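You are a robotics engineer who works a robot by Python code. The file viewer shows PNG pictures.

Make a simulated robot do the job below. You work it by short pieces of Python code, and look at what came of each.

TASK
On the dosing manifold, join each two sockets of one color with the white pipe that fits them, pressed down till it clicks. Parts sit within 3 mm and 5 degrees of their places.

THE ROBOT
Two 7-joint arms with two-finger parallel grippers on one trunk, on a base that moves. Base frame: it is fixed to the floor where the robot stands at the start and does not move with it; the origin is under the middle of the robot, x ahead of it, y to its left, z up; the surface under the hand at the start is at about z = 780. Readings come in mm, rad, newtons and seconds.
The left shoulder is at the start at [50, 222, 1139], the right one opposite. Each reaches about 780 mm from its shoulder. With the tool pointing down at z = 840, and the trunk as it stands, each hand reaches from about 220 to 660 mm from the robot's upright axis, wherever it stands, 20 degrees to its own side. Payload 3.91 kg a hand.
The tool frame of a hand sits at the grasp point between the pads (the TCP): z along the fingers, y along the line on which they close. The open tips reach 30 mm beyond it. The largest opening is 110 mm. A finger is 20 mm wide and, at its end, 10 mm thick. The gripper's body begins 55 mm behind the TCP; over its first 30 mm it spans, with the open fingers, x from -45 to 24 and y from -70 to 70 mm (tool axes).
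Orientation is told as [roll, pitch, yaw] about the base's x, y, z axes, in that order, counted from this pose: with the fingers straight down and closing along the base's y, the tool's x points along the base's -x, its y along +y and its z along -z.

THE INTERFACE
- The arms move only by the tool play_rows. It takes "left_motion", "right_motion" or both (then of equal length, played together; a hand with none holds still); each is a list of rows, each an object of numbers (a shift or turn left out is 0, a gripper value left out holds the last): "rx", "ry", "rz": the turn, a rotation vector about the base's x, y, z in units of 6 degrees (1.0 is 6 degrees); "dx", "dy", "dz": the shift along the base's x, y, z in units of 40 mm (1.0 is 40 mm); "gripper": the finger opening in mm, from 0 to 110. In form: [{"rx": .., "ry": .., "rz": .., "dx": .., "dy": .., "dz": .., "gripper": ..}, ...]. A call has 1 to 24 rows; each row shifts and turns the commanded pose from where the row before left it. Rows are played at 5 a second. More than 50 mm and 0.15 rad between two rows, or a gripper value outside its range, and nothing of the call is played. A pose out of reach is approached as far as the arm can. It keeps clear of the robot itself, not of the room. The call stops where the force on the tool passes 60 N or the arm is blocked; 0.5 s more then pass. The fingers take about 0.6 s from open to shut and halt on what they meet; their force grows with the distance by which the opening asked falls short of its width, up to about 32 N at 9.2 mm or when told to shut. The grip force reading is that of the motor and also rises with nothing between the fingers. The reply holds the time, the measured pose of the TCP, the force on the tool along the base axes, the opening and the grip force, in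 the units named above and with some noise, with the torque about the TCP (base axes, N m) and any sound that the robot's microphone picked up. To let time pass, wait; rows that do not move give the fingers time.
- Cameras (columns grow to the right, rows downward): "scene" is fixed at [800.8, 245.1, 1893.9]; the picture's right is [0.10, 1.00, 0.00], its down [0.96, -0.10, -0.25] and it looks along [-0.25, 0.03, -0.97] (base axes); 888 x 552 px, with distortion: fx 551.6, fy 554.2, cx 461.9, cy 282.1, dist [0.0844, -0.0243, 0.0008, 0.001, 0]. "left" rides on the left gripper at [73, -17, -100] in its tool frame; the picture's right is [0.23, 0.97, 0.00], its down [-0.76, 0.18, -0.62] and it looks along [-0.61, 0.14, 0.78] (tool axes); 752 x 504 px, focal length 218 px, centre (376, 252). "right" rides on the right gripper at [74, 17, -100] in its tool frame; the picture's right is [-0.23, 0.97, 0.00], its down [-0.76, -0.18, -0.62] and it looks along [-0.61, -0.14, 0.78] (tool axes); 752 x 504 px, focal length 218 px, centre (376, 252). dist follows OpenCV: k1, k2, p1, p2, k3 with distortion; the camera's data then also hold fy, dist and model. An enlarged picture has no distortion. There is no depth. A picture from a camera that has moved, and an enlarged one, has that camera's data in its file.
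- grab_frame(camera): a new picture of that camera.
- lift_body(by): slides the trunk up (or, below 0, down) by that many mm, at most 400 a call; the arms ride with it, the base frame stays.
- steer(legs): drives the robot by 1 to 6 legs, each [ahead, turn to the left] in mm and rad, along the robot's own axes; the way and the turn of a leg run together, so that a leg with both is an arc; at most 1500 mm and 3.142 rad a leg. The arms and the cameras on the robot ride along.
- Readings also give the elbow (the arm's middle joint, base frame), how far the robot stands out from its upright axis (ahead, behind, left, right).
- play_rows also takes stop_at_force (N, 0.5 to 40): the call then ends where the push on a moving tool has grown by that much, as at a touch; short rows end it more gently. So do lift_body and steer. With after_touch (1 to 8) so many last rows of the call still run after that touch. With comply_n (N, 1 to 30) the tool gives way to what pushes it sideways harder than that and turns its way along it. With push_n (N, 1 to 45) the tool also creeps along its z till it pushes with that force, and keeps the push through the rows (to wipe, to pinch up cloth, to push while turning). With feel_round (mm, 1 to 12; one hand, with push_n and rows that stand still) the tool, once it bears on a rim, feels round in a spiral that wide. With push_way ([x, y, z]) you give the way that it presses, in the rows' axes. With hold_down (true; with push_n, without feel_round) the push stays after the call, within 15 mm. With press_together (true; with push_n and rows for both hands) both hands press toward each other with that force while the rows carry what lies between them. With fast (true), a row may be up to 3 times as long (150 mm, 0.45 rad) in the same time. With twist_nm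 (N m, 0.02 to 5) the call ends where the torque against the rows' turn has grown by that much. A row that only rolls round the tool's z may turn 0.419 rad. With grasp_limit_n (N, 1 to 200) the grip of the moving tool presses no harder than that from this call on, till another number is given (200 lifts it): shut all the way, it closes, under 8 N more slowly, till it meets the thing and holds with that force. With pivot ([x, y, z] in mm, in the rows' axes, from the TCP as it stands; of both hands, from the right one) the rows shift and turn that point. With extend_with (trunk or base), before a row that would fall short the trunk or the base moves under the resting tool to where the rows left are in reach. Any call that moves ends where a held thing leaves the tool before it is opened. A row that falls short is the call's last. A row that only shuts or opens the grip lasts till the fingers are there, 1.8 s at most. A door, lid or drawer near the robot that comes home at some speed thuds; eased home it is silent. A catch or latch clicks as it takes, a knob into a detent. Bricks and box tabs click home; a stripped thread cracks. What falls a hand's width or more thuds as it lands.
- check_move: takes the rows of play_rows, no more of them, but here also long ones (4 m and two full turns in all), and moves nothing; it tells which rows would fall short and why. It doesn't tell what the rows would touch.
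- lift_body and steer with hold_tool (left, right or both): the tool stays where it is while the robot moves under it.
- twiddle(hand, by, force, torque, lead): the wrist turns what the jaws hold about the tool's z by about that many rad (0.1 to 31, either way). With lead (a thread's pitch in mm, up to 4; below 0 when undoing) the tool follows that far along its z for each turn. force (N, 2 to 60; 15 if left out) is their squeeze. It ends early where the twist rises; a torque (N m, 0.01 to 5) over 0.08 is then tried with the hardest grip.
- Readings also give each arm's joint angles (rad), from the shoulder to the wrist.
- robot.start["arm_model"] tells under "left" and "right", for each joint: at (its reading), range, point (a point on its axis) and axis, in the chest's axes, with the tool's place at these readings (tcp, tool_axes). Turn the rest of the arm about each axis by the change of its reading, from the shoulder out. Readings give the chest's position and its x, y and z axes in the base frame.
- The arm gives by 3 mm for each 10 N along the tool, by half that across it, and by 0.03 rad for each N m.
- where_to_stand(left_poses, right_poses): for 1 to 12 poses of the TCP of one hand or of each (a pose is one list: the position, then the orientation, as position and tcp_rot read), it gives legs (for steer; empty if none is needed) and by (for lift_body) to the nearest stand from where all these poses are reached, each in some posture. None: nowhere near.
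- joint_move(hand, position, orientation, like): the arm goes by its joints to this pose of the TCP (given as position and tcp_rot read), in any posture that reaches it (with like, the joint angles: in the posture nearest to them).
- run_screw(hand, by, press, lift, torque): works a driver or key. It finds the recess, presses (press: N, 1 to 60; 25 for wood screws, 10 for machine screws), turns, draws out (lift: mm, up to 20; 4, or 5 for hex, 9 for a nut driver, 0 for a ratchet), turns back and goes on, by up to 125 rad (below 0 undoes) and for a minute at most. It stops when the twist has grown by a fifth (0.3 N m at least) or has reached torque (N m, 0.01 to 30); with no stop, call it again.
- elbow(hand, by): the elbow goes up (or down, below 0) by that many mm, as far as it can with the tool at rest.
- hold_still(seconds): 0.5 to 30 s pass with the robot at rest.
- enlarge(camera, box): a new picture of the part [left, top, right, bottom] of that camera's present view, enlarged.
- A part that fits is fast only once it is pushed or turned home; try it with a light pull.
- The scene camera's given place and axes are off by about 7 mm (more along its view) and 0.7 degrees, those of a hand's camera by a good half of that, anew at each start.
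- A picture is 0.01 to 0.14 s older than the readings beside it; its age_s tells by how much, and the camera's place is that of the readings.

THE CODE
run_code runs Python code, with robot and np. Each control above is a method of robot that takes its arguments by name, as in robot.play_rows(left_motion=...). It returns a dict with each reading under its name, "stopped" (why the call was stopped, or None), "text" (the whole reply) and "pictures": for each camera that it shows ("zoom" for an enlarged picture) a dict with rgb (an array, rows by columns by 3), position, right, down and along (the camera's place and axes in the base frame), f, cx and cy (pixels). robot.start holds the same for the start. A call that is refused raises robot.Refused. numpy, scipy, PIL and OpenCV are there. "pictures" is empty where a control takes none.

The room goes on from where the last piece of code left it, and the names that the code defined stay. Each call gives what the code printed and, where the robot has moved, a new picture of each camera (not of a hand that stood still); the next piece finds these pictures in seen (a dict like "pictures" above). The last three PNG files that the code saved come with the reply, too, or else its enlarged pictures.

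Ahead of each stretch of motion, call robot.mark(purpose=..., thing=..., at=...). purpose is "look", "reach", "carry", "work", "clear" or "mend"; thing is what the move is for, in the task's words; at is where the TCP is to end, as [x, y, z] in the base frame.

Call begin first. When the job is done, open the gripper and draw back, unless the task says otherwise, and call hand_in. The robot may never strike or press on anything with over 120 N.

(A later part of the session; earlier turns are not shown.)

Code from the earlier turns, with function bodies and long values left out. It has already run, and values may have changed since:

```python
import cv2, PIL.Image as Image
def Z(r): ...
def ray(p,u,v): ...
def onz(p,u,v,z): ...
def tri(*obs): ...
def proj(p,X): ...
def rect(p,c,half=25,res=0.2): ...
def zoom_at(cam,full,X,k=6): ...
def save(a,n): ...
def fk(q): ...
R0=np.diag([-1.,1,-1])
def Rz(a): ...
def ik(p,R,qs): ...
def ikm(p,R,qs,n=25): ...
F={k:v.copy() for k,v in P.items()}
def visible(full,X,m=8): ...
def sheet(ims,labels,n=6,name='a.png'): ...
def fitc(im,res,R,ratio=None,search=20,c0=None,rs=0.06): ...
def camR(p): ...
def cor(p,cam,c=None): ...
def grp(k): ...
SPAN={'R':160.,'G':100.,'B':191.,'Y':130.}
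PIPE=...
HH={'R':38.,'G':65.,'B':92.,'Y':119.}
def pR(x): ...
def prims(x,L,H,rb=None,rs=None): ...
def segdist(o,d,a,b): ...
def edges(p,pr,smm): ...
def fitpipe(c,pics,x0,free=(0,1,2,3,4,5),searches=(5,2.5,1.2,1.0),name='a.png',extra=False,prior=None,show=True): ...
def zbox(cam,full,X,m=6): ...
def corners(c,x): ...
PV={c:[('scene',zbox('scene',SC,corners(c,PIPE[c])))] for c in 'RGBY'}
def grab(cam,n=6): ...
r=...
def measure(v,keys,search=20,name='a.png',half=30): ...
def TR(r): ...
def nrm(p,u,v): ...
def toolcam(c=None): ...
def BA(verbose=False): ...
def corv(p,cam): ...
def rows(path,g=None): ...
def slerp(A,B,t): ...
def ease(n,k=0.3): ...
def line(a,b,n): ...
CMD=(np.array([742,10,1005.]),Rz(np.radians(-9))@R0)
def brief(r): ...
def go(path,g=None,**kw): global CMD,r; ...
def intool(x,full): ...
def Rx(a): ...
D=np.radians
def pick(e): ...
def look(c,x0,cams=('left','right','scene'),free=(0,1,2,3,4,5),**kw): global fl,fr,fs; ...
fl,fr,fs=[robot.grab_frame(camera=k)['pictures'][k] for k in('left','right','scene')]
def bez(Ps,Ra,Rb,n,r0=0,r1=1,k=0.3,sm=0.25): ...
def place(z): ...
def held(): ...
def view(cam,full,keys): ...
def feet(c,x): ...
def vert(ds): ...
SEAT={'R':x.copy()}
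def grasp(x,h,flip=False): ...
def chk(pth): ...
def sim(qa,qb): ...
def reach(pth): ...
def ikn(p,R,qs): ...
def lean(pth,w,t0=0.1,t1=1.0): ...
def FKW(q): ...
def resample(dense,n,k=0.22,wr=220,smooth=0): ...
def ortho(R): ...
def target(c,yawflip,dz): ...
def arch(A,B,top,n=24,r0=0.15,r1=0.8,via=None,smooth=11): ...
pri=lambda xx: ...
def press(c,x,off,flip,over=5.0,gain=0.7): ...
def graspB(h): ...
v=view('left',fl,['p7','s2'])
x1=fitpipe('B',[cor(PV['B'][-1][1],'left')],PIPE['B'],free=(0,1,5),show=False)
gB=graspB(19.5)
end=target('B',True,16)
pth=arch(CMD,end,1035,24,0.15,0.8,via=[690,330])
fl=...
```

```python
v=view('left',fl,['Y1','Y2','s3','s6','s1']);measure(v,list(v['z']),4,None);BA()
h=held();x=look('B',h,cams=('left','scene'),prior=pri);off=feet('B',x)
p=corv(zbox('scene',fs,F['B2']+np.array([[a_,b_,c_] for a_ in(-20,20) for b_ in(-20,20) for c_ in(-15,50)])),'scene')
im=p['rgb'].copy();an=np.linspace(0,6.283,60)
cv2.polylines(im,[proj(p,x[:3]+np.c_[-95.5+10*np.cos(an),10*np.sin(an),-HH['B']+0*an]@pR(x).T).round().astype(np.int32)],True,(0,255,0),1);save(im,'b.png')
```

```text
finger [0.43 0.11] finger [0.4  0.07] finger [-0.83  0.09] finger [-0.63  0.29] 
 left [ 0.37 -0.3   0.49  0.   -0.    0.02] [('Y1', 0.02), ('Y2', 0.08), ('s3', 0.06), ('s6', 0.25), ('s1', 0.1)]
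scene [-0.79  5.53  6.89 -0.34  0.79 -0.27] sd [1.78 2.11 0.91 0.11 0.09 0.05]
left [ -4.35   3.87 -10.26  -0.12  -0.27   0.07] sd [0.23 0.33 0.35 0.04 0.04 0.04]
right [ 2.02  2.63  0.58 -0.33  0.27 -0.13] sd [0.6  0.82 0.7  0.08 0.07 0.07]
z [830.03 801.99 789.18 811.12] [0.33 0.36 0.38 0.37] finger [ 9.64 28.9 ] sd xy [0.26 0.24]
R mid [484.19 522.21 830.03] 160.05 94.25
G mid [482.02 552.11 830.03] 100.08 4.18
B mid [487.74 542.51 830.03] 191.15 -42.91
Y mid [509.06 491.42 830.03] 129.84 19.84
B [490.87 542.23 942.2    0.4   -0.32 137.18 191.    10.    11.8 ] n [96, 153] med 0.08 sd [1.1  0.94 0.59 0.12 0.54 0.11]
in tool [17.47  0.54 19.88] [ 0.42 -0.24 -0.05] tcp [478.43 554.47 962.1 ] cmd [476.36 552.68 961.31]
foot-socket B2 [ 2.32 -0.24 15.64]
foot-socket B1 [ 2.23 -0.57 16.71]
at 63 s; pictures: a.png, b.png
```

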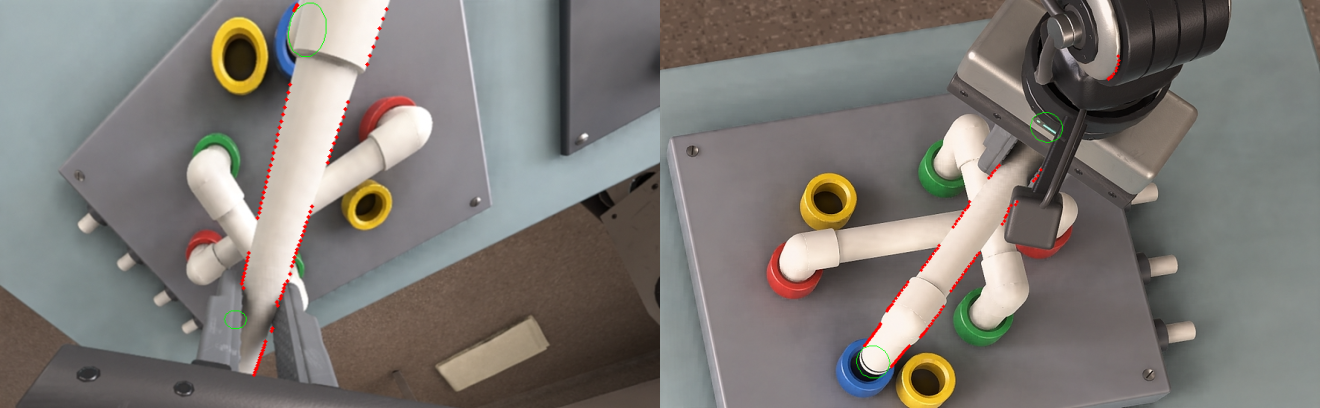

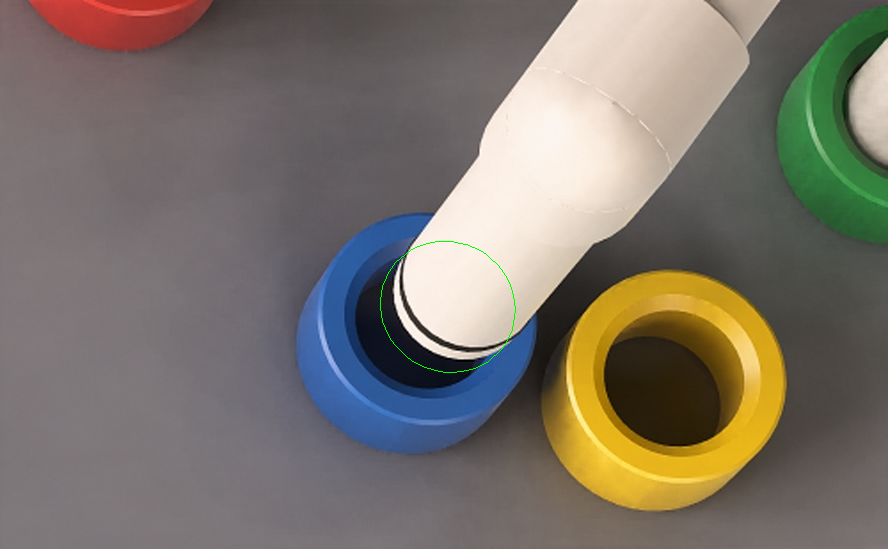

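```python
def priB(xx): return np.array([(xx[3]-h[3])*0.3,(xx[4]-h[4])*0.4,(xx[5]-h[5])*0.3]+[0.5*pR(h)[:,0]@(xx[:3]-h[:3])]*8)
x=look('B',h,cams=('left','scene'),prior=priB,show=False);off=feet('B',x)
INH=intool(x,fl)[:2]
pth=press('B',x,off,True,over=6)
robot.mark(purpose='work',thing='white pipe into the blue sockets',at=pth[-1][0].round(1).tolist())
go(pth,stop_at_force=25)
h=held();x=look('B',h,cams=('left','scene'),prior=priB);off=feet('B',x)
```

```text
B [489.21 543.72 942.07   0.37  -0.18 137.22 191.    10.    11.8 ] n [95, 156] med 0.07 sd [0.27 0.24 0.44 0.1  0.38 0.07]
in tool [15.24  0.58 20.  ] [ 0.39 -0.1  -0.01] tcp [478.43 554.47 962.1 ] cmd [476.36 552.68 961.31]
foot-socket B2 [ 0.93  1.18 15.75]
foot-socket B1 [ 0.73  0.74 16.35]
stopped None {'position': [477.5, 553.8, 924.6], 'tcp_rot': [-0.007, 0.001, 2.389], 'contact_force': [1.2, 1.4, 9.0], 'mean force': [1.31, 1.26, 8.62], 'torque': [0.05, 0.12, 0.03], 'width': 18.8, 'grasp_force': 32.3, 'joint angles': [1.429, 2.161, -1.609, 1.67, -1.508, 1.401, -0.99], 'elbow': [203.3, 466.2, 1159.2]} {'time_s': 66.1, "left joints allow a turn about the tool's z of": [1.92, -4.014], 'chest position': [174.5, -23.8, 1138.1], 'heard': 'snap'}
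B [487.25 542.48 907.84  -0.     0.48 136.92 191.    10.    11.8 ] n [99, 163] med 0.08 sd [0.27 0.26 0.61 0.11 0.57 0.11]
in tool [15.3  -0.68 15.83] [0.45 0.27 0.16] tcp [475.52 552.42 923.6 ] cmd [474.99 551.51 920.96]
foot-socket B2 [ -0.15  -0.73 -17.39]
foot-socket B1 [  0.36  -0.42 -18.98]
at 66 s; pictures: scene, left, a.png
```

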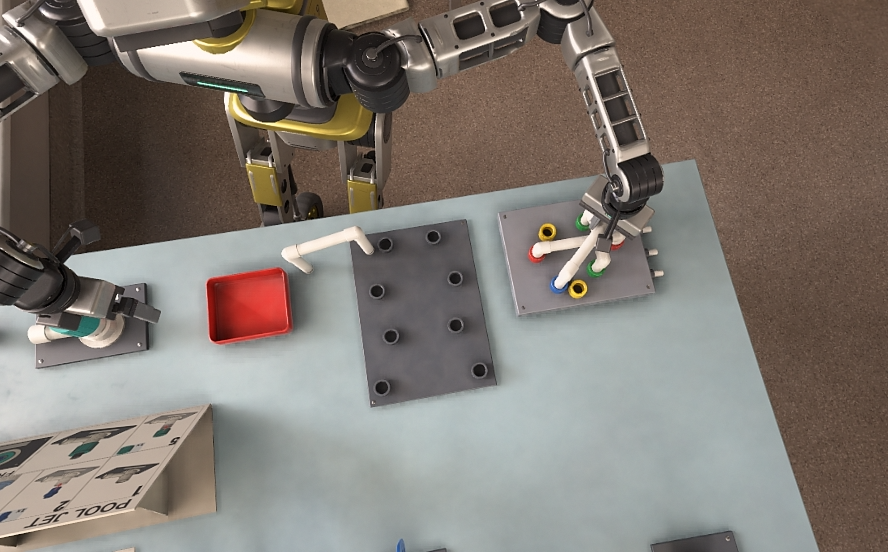

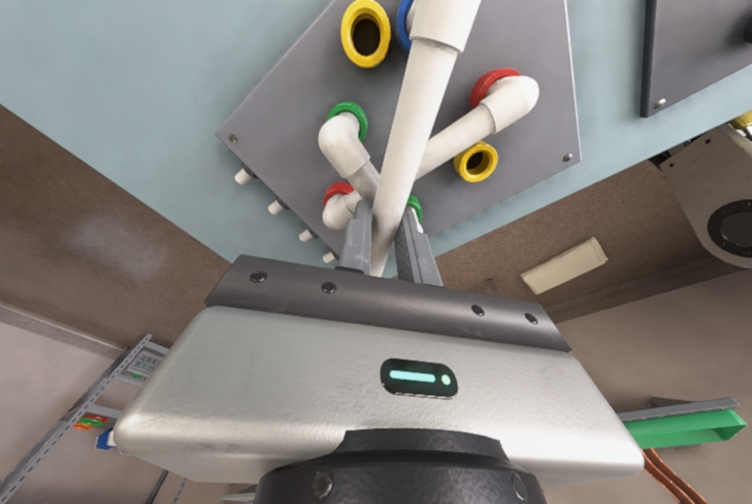

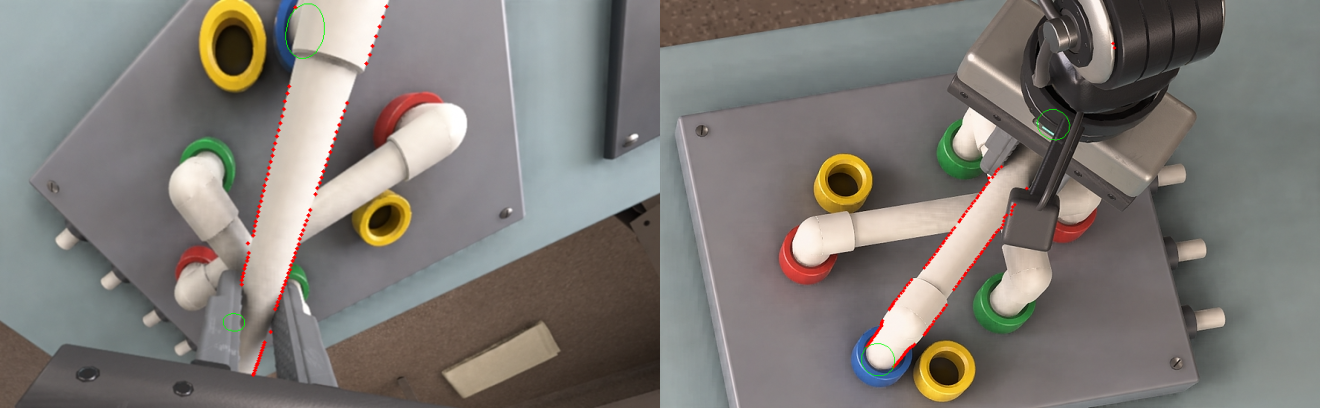

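```python
robot.mark(purpose='work',thing='white pipe in the blue sockets',at=(CMD[0]+[0,0,5.8]).round(1).tolist())
go(vert([3.5,5.8,5.8,5.8,5.8]))
fl=robot.grab_frame(camera='left')['pictures']['left']
v=view('left',fl,['Y1','Y2','s3','s6','s1']);measure(v,list(v['z']),4,None);BA()
x=look('B',x,cams=('left','scene'),prior=priB,show=False);off=feet('B',x);save(fl['rgb'][:20,:20].copy(),'a.png')
```

```text
stopped None {'position': [477.5, 553.8, 924.6], 'tcp_rot': [-0.007, 0.001, 2.389], 'contact_force': [3.5, -0.6, -5.4], 'mean force': [2.61, -0.86, -4.89], 'torque': [0.1, -0.02, 0.03], 'width': 18.8, 'grasp_force': 32.2, 'joint angles': [1.426, 2.164, -1.606, 1.676, -1.508, 1.401, -0.988], 'elbow': [202.5, 466.1, 1159.0]} {'time_s': 67.2, "left joints allow a turn about the tool's z of": [1.92, -4.014], 'chest position': [175.7, -23.4, 1137.4]}
finger [0.51 0.11] finger [0.47 0.07] finger [-0.78  0.09] finger [-0.59  0.29] 
 left [-0.55  0.03 -0.16  0.    0.    0.  ] [('Y1', 0.07), ('Y2', 0.07), ('s3', 0.1), ('s6', 0.13), ('s1', 0.16)]
scene [-1.04  5.37  6.88 -0.35  0.79 -0.29] sd [1.75 2.08 0.9  0.11 0.09 0.05]
left [ -4.45   3.94 -10.38  -0.12  -0.25   0.07] sd [0.23 0.32 0.33 0.04 0.04 0.04]
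right [ 1.92  2.73  0.57 -0.32  0.28 -0.14] sd [0.59 0.82 0.69 0.08 0.07 0.07]
z [830.16 802.07 789.23 811.24] [0.32 0.35 0.36 0.35] finger [ 9.65 28.8 ] sd xy [0.23 0.23]
R mid [484.05 522.1  830.16] 160.05 94.26
G mid [481.87 551.99 830.16] 100.07 4.19
B mid [487.59 542.4  830.16] 191.15 -42.9
Y mid [508.93 491.31 830.16] 129.83 19.86
B [487.26 542.41 905.26   0.     0.25 136.86 191.    10.    11.8 ] n [97, 165] med 0.09 sd [0.27 0.23 0.44 0.11 0.37 0.08]
in tool [15.32 -0.61 18.4 ] [0.45 0.03 0.1 ] tcp [475.53 552.4  923.59] cmd [474.99 551.51 926.76]
foot-socket B2 [ -0.36  -0.52 -20.49]
foot-socket B1 [  0.3   -0.03 -21.32]
at 67 s; pictures: scene, a.png
```

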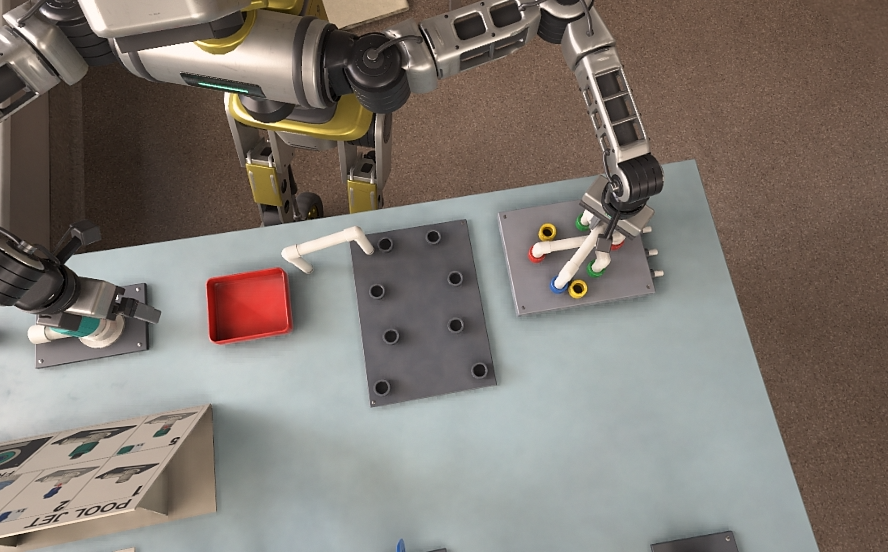

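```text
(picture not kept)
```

```python
SEAT['B']=x.copy()
PIPE['Y']=fitpipe('Y',[corv(p,cam) for cam,p in PV['Y']],PIPE['Y'],show=False)
xs=fitpipe('Y',[cor(zbox('scene',fs,corners('Y',PIPE['Y'])),'scene')],PIPE['Y'],free=(0,1,3,5),show=False)
def arch2(A,B,top,ctrl,n,r0=0.1,r1=0.85,smooth=10):
    mid=[p_ for p_,_ in bez([np.r_[A[0][:2],top]]+[np.r_[c_,top] for c_ in ctrl]+[np.r_[B[0][:2],top]],np.eye(3),np.eye(3),30,k=0)]
    pp=resample([(w,np.eye(3)) for w in [A[0]]+mid+[B[0]]],n,k=0.25,smooth=smooth);out=[]
    for (p_,_),t_ in zip(pp,ease(n,0.25)):
        u=np.clip((t_-r0)/(r1-r0),0,1);u=0.8*u+0.2*u*u*(3-2*u);out.append((p_,slerp(A[1],B[1],u)))
    return out
a=(CMD[0]-[0,0,2.2],CMD[1])
hov=grasp(PIPE['Y'],85);gY=grasp(PIPE['Y'],19.5)
pth=arch2(a,hov,1000,[[640,380],[620,130]],21)
print(np.array([p[0] for p in pth]).round(0).tolist())
ok=chk([CMD]+pth[1:]+[gY]);save(fl['rgb'][:20,:20].copy(),'a.png')
print('right hand',r['right_position'],r['right_elbow'],'camera at grasp',gY[0]+gY[1]@[104,-20,-110])
```

```text
Y [457.19  32.2  904.4    0.67  -3.5  102.03 130.    10.    11.8 ] n [274, 221, 141, 176, 82] med 0.07 sd [0.03 0.09 0.08 0.04 0.07 0.04]
Y [457.2   32.   904.4    0.95  -3.5  101.96 130.    10.    11.8 ] n [283] med 0.05 sd [0.06 0.11 0.17 0.08]
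[[475.0, 552.0, 925.0], [475.0, 551.0, 932.0], [476.0, 551.0, 946.0], [477.0, 549.0, 965.0], [483.0, 542.0, 985.0], [499.0, 523.0, 997.0], [522.0, 491.0, 1000.0], [544.0, 455.0, 1000.0], [561.0, 417.0, 1000.0], [575.0, 377.0, 1000.0], [583.0, 336.0, 1000.0], [588.0, 294.0, 1000.0], [587.0, 252.0, 1000.0], [581.0, 210.0, 1000.0], [569.0, 170.0, 1000.0], [552.0, 132.0, 1000.0], [530.0, 96.0, 1000.0], [506.0, 69.0, 1000.0], [487.0, 50.0, 998.0], [473.0, 38.0, 994.0], [464.0, 31.0, 991.0], [459.0, 27.0, 989.0]]
max turn 0.055389847123955074 max step 65.49999999999997
every row is in reach
right hand [582.1, -253.4, 1056.3] [379.1, -453.1, 1187.3] camera at grasp [ 501.5   -72.56 1027.06]
at 67 s; pictures: scene, a.png
```

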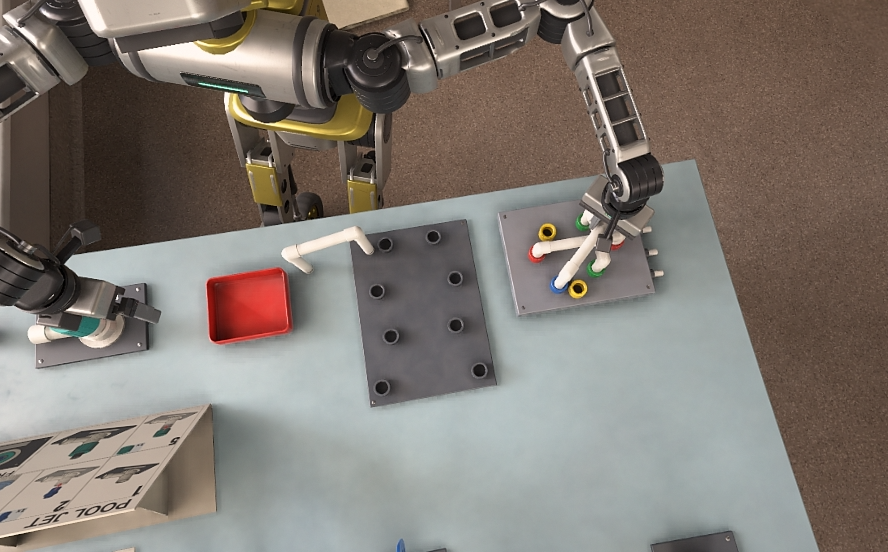

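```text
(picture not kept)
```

```python
a=(CMD[0]-[0,0,1.0],CMD[1])
pth=arch2(a,hov,1002,[[640,380],[620,130]],23)
robot.mark(purpose='clear',thing='white pipe in the blue sockets',at=a[0].round(1).tolist())
go([CMD,a,a,a],g=[0,36,36])
robot.mark(purpose='reach',thing='white pipe for the yellow sockets',at=hov[0].round(1).tolist())
go(pth,g=[36]*5+[50,60,70]+[70]*15)
fl=robot.grab_frame(camera='left')['pictures']['left']
```

```text
stopped None {'position': [474.0, 552.4, 926.0], 'tcp_rot': [-0.007, 0.001, 2.389], 'contact_force': [0.3, -0.7, 0.4], 'mean force': [0.48, -0.58, -0.53], 'torque': [-0.03, 0.02, 0.02], 'width': 36.0, 'grasp_force': 0.1, 'joint angles': [1.424, 2.168, -1.604, 1.679, -1.506, 1.403, -0.986], 'elbow': [200.3, 464.9, 1159.1]} {'time_s': 68.1, "left joints allow a turn about the tool's z of": [1.92, -4.014], 'chest position': [175.1, -23.1, 1138.4]}
stopped None {'position': [459.6, 28.4, 988.1], 'tcp_rot': [0.007, -0.058, 1.781], 'contact_force': [0.0, 0.0, -0.3], 'torque': [0.0, 0.0, 0.03], 'width': 69.6, 'grasp_force': 0.1, 'joint angles': [1.536, 0.696, -1.358, 2.41, -1.405, 1.759, 0.627], 'elbow': [555.9, 289.7, 1131.7]} {'time_s': 73.1, "left joints allow a turn about the tool's z of": [3.665, -2.443], 'chest position': [173.8, -22.4, 1137.1]}
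at 73 s; pictures: scene, left
```

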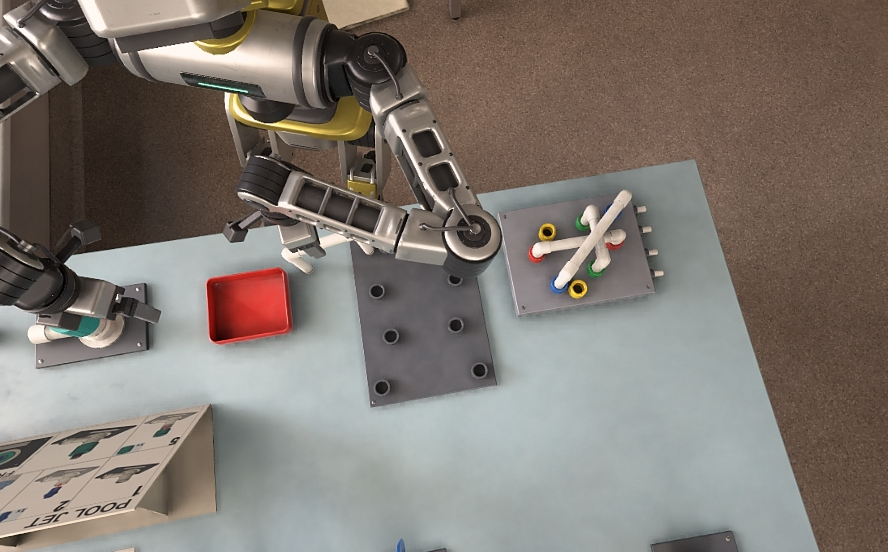

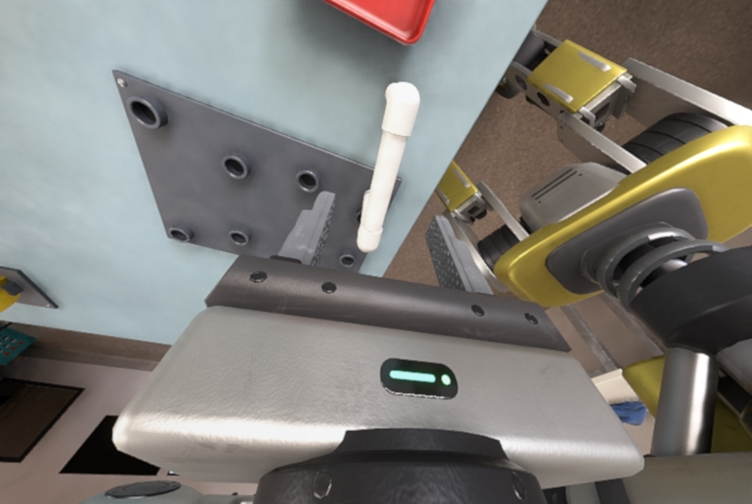

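```python
v=view('left',fl,['p2','p3','p5','p6','p7','p8']);measure(v,list(v['z']),4,None);BA()
fs=robot.grab_frame(camera='scene')['pictures']['scene']
PV['Y']+=[('left',zbox('left',fl,corners('Y',PIPE['Y']))),('scene',zbox('scene',fs,corners('Y',PIPE['Y'])))]
PIPE['Y']=fitpipe('Y',[corv(p,cam) for cam,p in PV['Y']],PIPE['Y'],show=False)
x1=fitpipe('Y',[cor(PV['Y'][-2][1],'left')],PIPE['Y'],free=(0,1,5),show=False);print(intool(x1,fl)[0],intool(x1,fl)[2],CMD[0])
gY=grasp(PIPE['Y'],19.5);pth=line(CMD,gY,7)
if chk(pth):
    robot.mark(purpose='reach',thing='white pipe for the yellow sockets',at=gY[0].round(1).tolist())
    go(pth,g=[70]*5+[55,42])
    x=look('Y',PIPE['Y'],cams=('left',),free=(0,1,5))
```

```text
finger [0.6  0.23] finger [0.57 0.19] finger [-0.86  0.09] finger [-0.65  0.29] 
 left [-0.26 -1.08 -0.47  0.05 -0.02  0.03] [('p2', 0.04), ('p3', 0.05), ('p5', 0.05), ('p6', 0.03), ('p7', 0.06), ('p8', 0.06)]
scene [-1.14  5.41  7.17 -0.34  0.8  -0.24] sd [1.74 2.05 0.85 0.11 0.09 0.05]
left [ -4.41   3.77 -10.42  -0.11  -0.28   0.11] sd [0.21 0.31 0.32 0.04 0.03 0.04]
right [ 2.    2.3   0.43 -0.33  0.25 -0.11] sd [0.58 0.8  0.68 0.08 0.07 0.07]
z [830.17 802.06 789.23 811.22] [0.32 0.35 0.36 0.35] finger [ 9.66 29.09] sd xy [0.23 0.23]
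R mid [484.17 522.1  830.17] 160.02 94.22
G mid [482.02 552.   830.17] 100.05 4.15
B mid [487.72 542.4  830.17] 191.1 -42.95
Y mid [509.02 491.3  830.17] 129.79 19.81
Y [456.93  32.35 904.34   0.63  -3.53 101.93 130.    10.    11.8 ] n [274, 221, 141, 176, 81, 168, 210] med 0.11 sd [0.03 0.07 0.08 0.04 0.06 0.03]
Y [456.11  33.49 904.34   0.63  -3.53 101.88 130.    10.    11.8 ] n [168] med 0.08 sd [0.07 0.18 0.06]
[ 1.23 -0.09 84.07] [457.49  29.98 988.33] [459.24  27.33 989.23]
max turn 0.0003832810259768426 max step 12.354512130138513
every row is in reach
stopped None {'position': [458.1, 33.1, 921.5], 'tcp_rot': [0.01, -0.062, 1.78], 'contact_force': [-0.8, 0.4, -0.2], 'torque': [0.02, 0.0, 0.01], 'width': 41.9, 'grasp_force': 0.0, 'joint angles': [1.382, 0.726, -1.499, 2.428, -1.662, 1.686, 0.597], 'elbow': [551.0, 296.6, 1095.4]} {'time_s': 74.8, "left joints allow a turn about the tool's z of": [3.491, -2.443], 'chest position': [173.8, -22.4, 1137.1]}
Y [457.17  32.11 904.34   0.63  -3.53 102.   130.    10.    11.8 ] n [129] med 0.06 sd [0.08 0.21 0.06]
in tool [ 1.77  0.28 18.35] [ 0.06 -0.01 -0.04] tcp [457.49  32.83 922.76] cmd [457.39  31.22 923.8 ]
at 75 s; pictures: scene, left, a.png
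```

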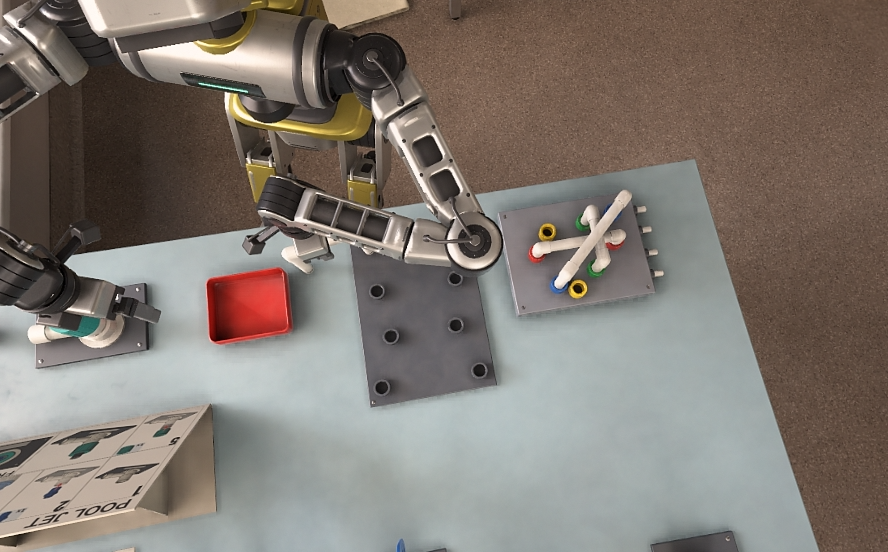

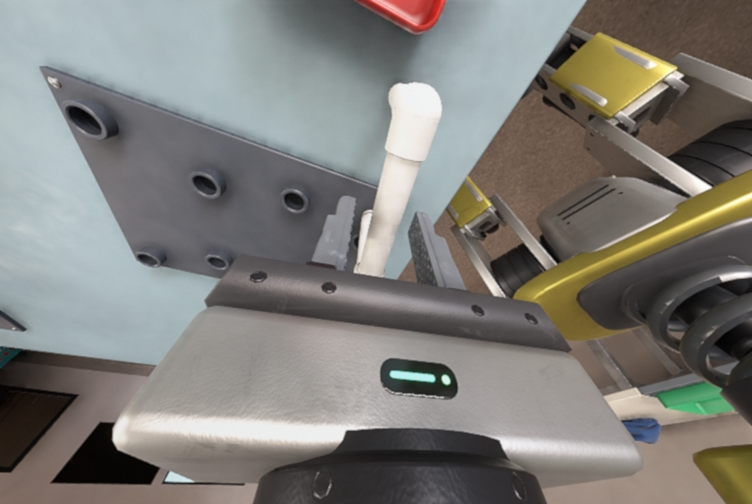

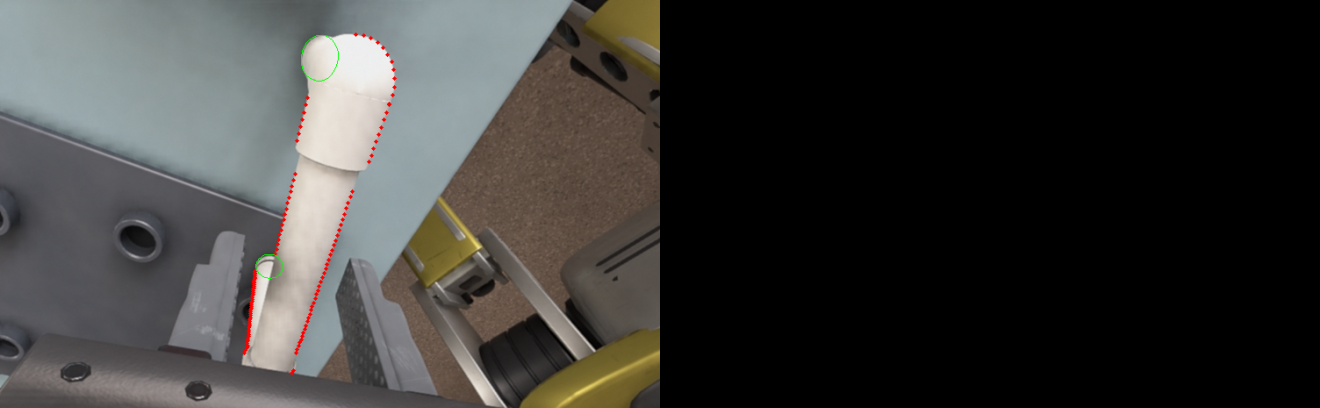

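```python
a=(CMD[0]-CMD[1][:,2]*1.5,CMD[1])
robot.mark(purpose='reach',thing='white pipe for the yellow sockets',at=a[0].round(1).tolist())
go([CMD,a,a,a,a],g=[30,24,0,0])
x=look('Y',PIPE['Y'],cams=('left',),free=(0,1,5),show=False)
INH=(np.array([intool(x,fl)[0][0],0,19.3]),R0.copy())
end=target('Y',True,100)
pth=arch2(CMD,end,1085,[[600,130],[620,360]],23,0.1,0.92,smooth=14)
print(np.array([p[0] for p in pth]).round(0).tolist())
ok=chk(pth+[target('Y',True,-25)]);save(fl['rgb'][:20,:20].copy(),'a.png')
if ok and 17<r['left_width']<21:
    robot.mark(purpose='carry',thing='white pipe for the yellow sockets',at=end[0].round(1).tolist())
    go(pth);print(held())
```

```text
stopped None {'position': [458.2, 32.2, 926.0], 'tcp_rot': [0.008, -0.062, 1.78], 'contact_force': [0.2, 0.3, 0.7], 'mean force': [-0.07, -0.12, 0.24], 'torque': [0.01, -0.01, 0.04], 'width': 18.9, 'grasp_force': 32.3, 'joint angles': [1.388, 0.724, -1.494, 2.429, -1.653, 1.689, 0.599], 'elbow': [549.6, 300.1, 1095.9]} {'time_s': 75.8, "left joints allow a turn about the tool's z of": [3.491, -2.443], 'chest position': [173.8, -22.4, 1137.1]}
Y [458.27  31.33 904.34   0.63  -3.53 101.82 130.    10.    11.8 ] n [78] med 0.05 sd [0.14 0.23 0.2 ]
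in tool [ 1.6  -0.25 20.43] [ 0.05 -0.18 -0.14] tcp [458.13  31.71 924.83] cmd [457.42  31.14 925.3 ]
[[457.0, 31.0, 925.0], [457.0, 31.0, 932.0], [457.0, 31.0, 944.0], [457.0, 31.0, 963.0], [458.0, 31.0, 987.0], [459.0, 32.0, 1017.0], [464.0, 36.0, 1048.0], [476.0, 47.0, 1070.0], [495.0, 68.0, 1081.0], [517.0, 95.0, 1084.0], [537.0, 127.0, 1085.0], [553.0, 162.0, 1085.0], [565.0, 198.0, 1085.0], [573.0, 236.0, 1085.0], [576.0, 274.0, 1085.0], [575.0, 313.0, 1085.0], [570.0, 351.0, 1085.0], [560.0, 388.0, 1085.0], [547.0, 422.0, 1084.0], [534.0, 447.0, 1082.0], [524.0, 466.0, 1079.0], [516.0, 479.0, 1075.0], [510.0, 487.0, 1073.0], [508.0, 491.0, 1071.0]]
max turn 0.1292961432635248 max step 125.00000000000011
left hand would fall short: row 15, 16, 17, 18, 19, 20, 21, 22, 23, 24 (row 15: joint 6 at its end (1 is at the shoulder); short by 16.0 mm and 0.052 rad; another posture of the arm reaches the last pose; with extend_with the robot looks for a place from which the rows are in reach)
at 76 s; pictures: scene, left, a.png
```

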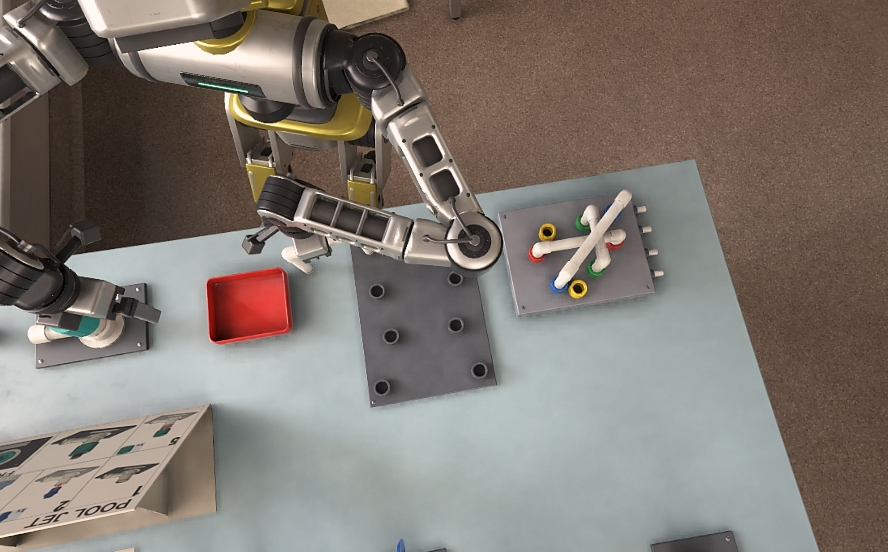

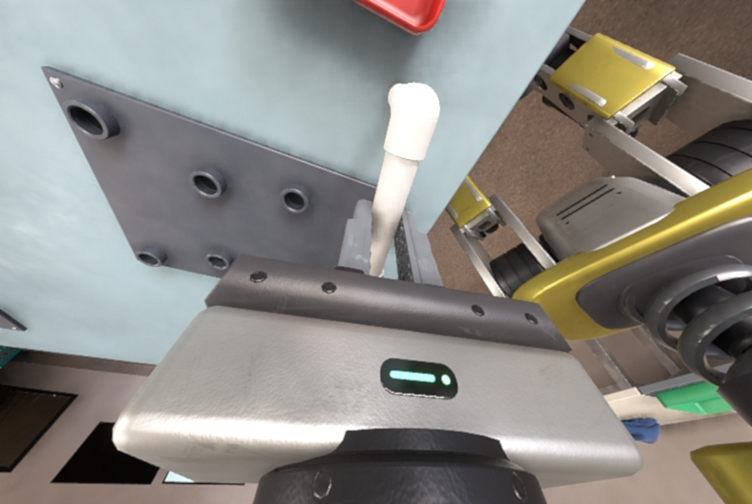

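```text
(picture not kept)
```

```python
INH=(np.array([1.6,0,20.0]),R0.copy());end=target('Y',True,100)
def way(A,B,W,n,r0=0.1,r1=0.92,smooth=11):
    pp=resample([(np.array(w,float),np.eye(3)) for w in [A[0]]+W+[B[0]]],n,k=0.25,smooth=smooth);out=[]
    for (p_,_),t_ in zip(pp,ease(n,0.25)):
        u=np.clip((t_-r0)/(r1-r0),0,1);u=0.8*u+0.2*u*u*(3-2*u);out.append((p_,slerp(A[1],B[1],u)))
    return out
def clear(pth):
    m=1e9
    obs=np.vstack([[a_+(b_-a_)*t_ for t_ in np.linspace(0,1,25)] for c in 'RGB' for _,a_,b_,_ in prims(SEAT[c],SPAN[c],HH[c])])
    for i in range(len(pth)-1):
        for u in np.linspace(0,1,5):
            p_=pth[i][0]*(1-u)+pth[i+1][0]*u;R_=slerp(pth[i][1],pth[i+1][1],u)
            X=p_+np.array([[s*65+INH[0][0],0,INH[0][2]+z] for s in(-1,1) for z in np.linspace(0,122,25)])@R_.T
            m=min(m,np.linalg.norm(X[:,None]-obs[None],axis=2).min())
    return m-12
for W in ([[460,33,995],[565,150,1000],[585,270,1010],[550,400,1085]],[[460,33,985],[565,150,985],[585,280,985],[545,400,1088]],[[460,33,995],[600,170,1000],[620,310,1020],[550,410,1088]],[[460,33,985],[560,150,985],[570,280,985],[510,390,1085]]):
    pth=way(CMD,end,W,23);print(W,'axis clearance',clear(pth))
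    ok=chk(pth+[target('Y',True,-25)])
    if ok: break
print(np.array([p[0] for p in pth]).round(0).tolist())
```

```text
[[460, 33, 995], [565, 150, 1000], [585, 270, 1010], [550, 400, 1085]] axis clearance 26.887526149626595
max turn 0.1292961432635248 max step 125.00000000000011
every row is in reach
[[457.0, 31.0, 925.0], [458.0, 31.0, 931.0], [458.0, 32.0, 941.0], [460.0, 34.0, 956.0], [464.0, 38.0, 973.0], [473.0, 48.0, 988.0], [491.0, 67.0, 995.0], [513.0, 92.0, 997.0], [535.0, 117.0, 999.0], [554.0, 145.0, 1000.0], [567.0, 175.0, 1002.0], [574.0, 207.0, 1005.0], [579.0, 240.0, 1009.0], [580.0, 272.0, 1017.0], [576.0, 302.0, 1029.0], [568.0, 331.0, 1045.0], [561.0, 360.0, 1061.0], [552.0, 389.0, 1074.0], [541.0, 418.0, 1079.0], [530.0, 442.0, 1078.0], [521.0, 461.0, 1076.0], [514.0, 476.0, 1074.0], [510.0, 486.0, 1073.0], [508.0, 491.0, 1072.0]]
at 76 s; pictures: scene
```

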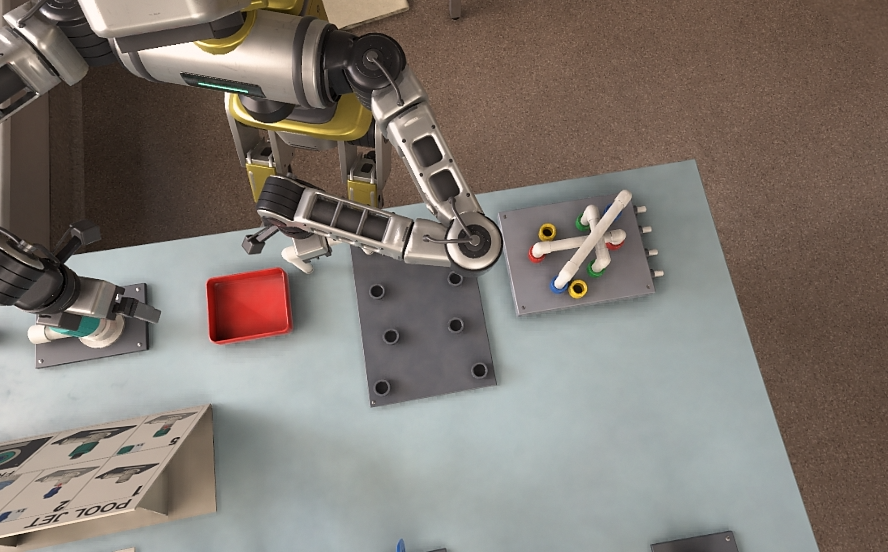

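```python
robot.mark(purpose='carry',thing='white pipe for the yellow sockets',at=end[0].round(1).tolist())
go(pth);h=held();print(h)
x=look('Y',h,cams=('left','scene'),prior=pri);off=feet('Y',x)
```

```text
stopped None {'position': [508.6, 490.6, 1071.3], 'tcp_rot': [-0.004, 0.004, -2.795], 'contact_force': [0.3, 0.1, -0.2], 'torque': [-0.01, 0.02, -0.01], 'width': 18.9, 'grasp_force': 31.8, 'joint angles': [1.162, 2.121, -0.995, 1.759, -1.325, 1.742, 0.325], 'elbow': [224.4, 467.4, 1205.9]} {'time_s': 80.8, "left joints allow a turn about the tool's z of": [3.316, -2.967], 'chest position': [175.8, -23.2, 1140.3]}
[ 509.58  490.64 1051.88   -0.2     0.3  -160.38]
Y [ 510.19  490.97 1051.36   -0.12    0.02 -160.48  130.     10.     11.8 ] n [57, 216] med 0.05 sd [0.13 0.08 0.25 0.28 0.17 0.09]
in tool [ 2.28 -0.11 20.52] [ 0.08 -0.28 -0.11] tcp [ 508.    490.   1071.87] cmd [ 507.51  490.76 1072.17]
foot-socket Y2 [ 1.33 -0.36 99.21]
foot-socket Y1 [ 0.91  0.2  99.17]
at 81 s; pictures: scene, left, a.png
```

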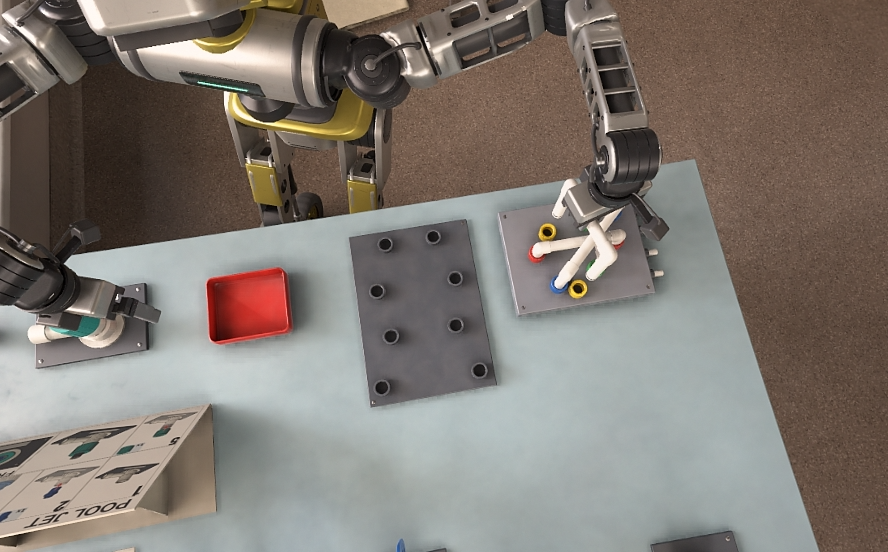

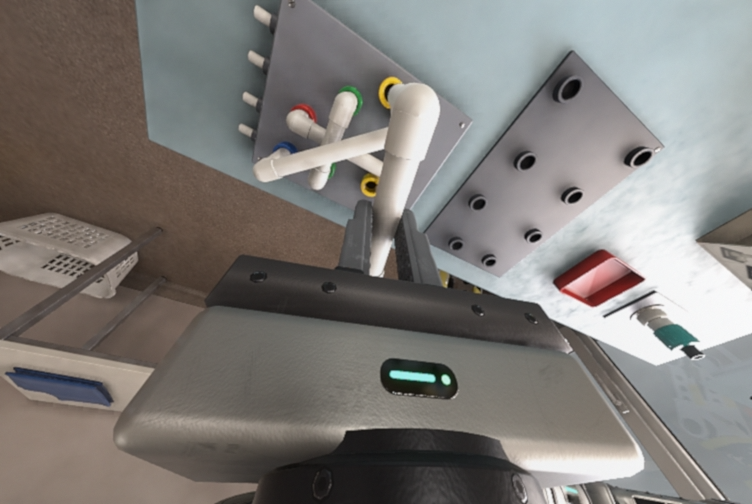

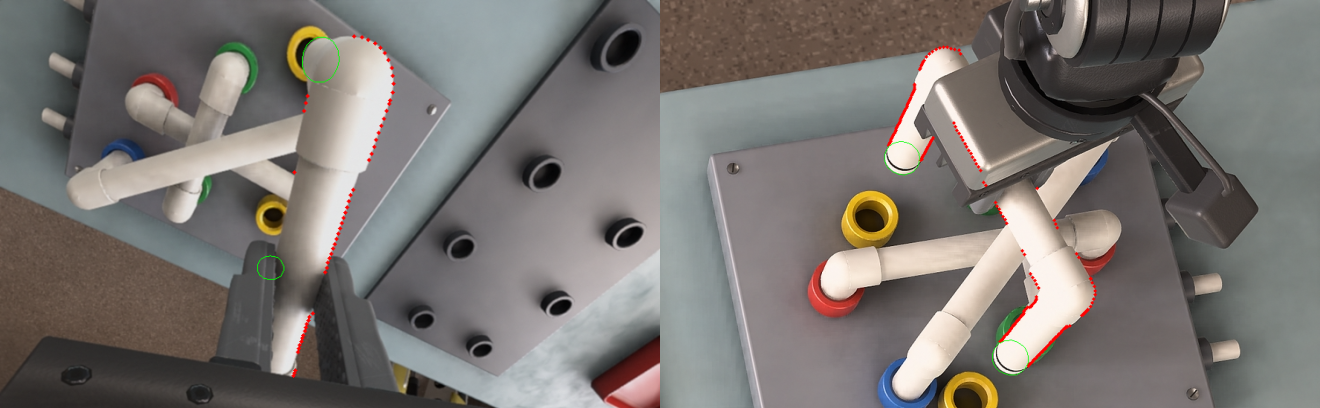

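```python
INH=intool(x,fl)[:2];HH['Y']=120.
e2=(CMD[0]+[-1.0,0,-88],Rz(D(0.2))@CMD[1])
robot.mark(purpose='carry',thing='white pipe for the yellow sockets',at=e2[0].round(1).tolist())
go(line(CMD,e2,10));h=held()
fl=robot.grab_frame(camera='left')['pictures']['left']
v=view('left',fl,['s5','p2','p4','p6','p1']);measure(v,list(v['z']),4,None);BA()
x=look('Y',h,cams=('left','scene'),prior=pri);off=feet('Y',x)
```

```text
stopped None {'position': [508.5, 491.4, 982.8], 'tcp_rot': [-0.004, 0.006, -2.795], 'contact_force': [0.0, 0.3, -0.9], 'torque': [0.02, 0.01, -0.02], 'width': 18.9, 'grasp_force': 31.6, 'joint angles': [1.168, 2.14, -1.285, 1.84, -1.384, 1.456, 0.326], 'elbow': [221.1, 463.5, 1206.2]} {'time_s': 83.2, "left joints allow a turn about the tool's z of": [3.316, -2.618], 'chest position': [175.8, -23.1, 1140.2]}
finger [0.61 0.27] finger [0.58 0.22] finger [-0.98  0.11] finger [-0.77  0.31] 
 left [-0.04 -0.56 -0.52  0.03  0.02 -0.  ] [('s5', 0.18), ('p2', 0.11), ('p4', 0.08), ('p6', 0.13), ('p1', 0.09)]
scene [-1.27  5.14  7.39 -0.35  0.8  -0.25] sd [1.72 2.05 0.85 0.11 0.09 0.05]
left [ -4.39   3.72 -10.55  -0.11  -0.27   0.1 ] sd [0.21 0.3  0.31 0.03 0.03 0.03]
right [ 1.99  2.24  0.37 -0.33  0.26 -0.11] sd [0.58 0.8  0.67 0.08 0.07 0.07]
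z [830.24 802.21 789.37 811.29] [0.32 0.34 0.36 0.35] finger [ 9.67 29.16] sd xy [0.22 0.22]
R mid [484.05 521.91 830.24] 159.97 94.22
G mid [481.9  551.79 830.24] 100.02 4.16
B mid [487.61 542.2  830.24] 191.05 -42.94
Y mid [508.9  491.12 830.24] 129.77 19.82
Y [ 509.18  491.4   963.57   -0.1     0.11 -160.45  130.     10.     11.8 ] n [50, 170] med 0.05 sd [0.12 0.07 0.27 0.3  0.19 0.08]
in tool [ 2.42 -0.54 19.36] [ 0.09 -0.15 -0.05] tcp [507.03 489.98 982.91] cmd [506.51 490.76 984.17]
foot-socket Y2 [ 0.64  0.31 13.46]
foot-socket Y1 [ 0.22  0.8  13.2 ]
at 83 s; pictures: scene, left, a.png
```

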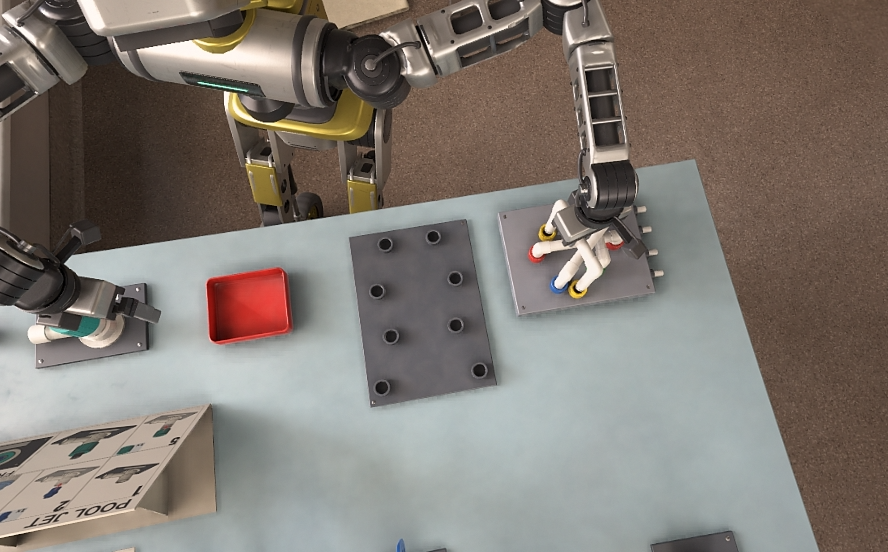

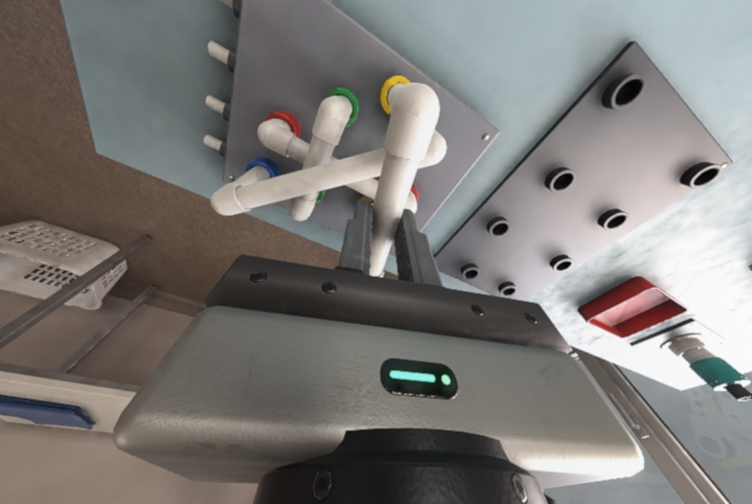

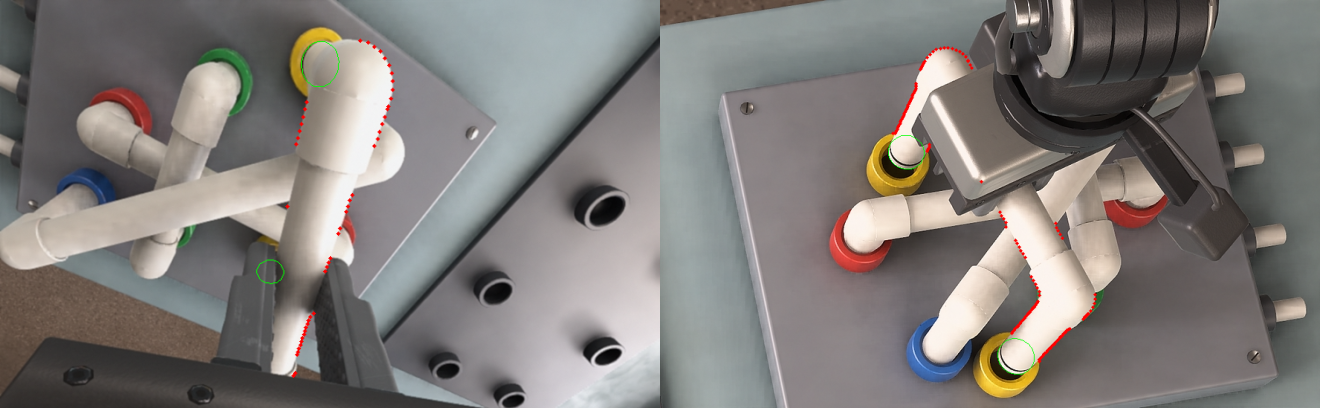

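```python
INH=intool(x,fl)[:2]
pth=press('Y',x,off,True,over=7)
robot.mark(purpose='work',thing='white pipe into the yellow sockets',at=pth[-1][0].round(1).tolist())
go(pth,stop_at_force=25)
h=held();x=look('Y',h,cams=('left','scene'),prior=pri);off=feet('Y',x)
```

```text
stopped None {'position': [507.2, 490.6, 951.4], 'tcp_rot': [0.001, 0.001, -2.79], 'contact_force': [-0.7, -1.8, 14.4], 'mean force': [-1.19, -1.79, 14.17], 'torque': [-0.06, 0.19, -0.04], 'width': 18.9, 'grasp_force': 31.9, 'joint angles': [1.176, 2.117, -1.389, 1.838, -1.414, 1.367, 0.333], 'elbow': [225.8, 466.7, 1195.8]} {'time_s': 85.7, "left joints allow a turn about the tool's z of": [3.316, -2.618], 'chest position': [174.2, -24.2, 1139.5], 'heard': 'snap'}
Y [ 508.65  491.04  930.     -0.26   -0.17 -159.96  130.     10.     11.8 ] n [69, 172] med 0.05 sd [0.12 0.07 0.22 0.29 0.17 0.08]
in tool [ 1.59 -0.09 20.38] [-0.25 -0.25  0.  ] tcp [507.16 490.4  950.38] cmd [506.21 490.43 945.53]
foot-socket Y2 [ -0.74   0.59 -20.42]
foot-socket Y1 [ -0.79   0.05 -20.04]
at 86 s; pictures: scene, left, a.png
```

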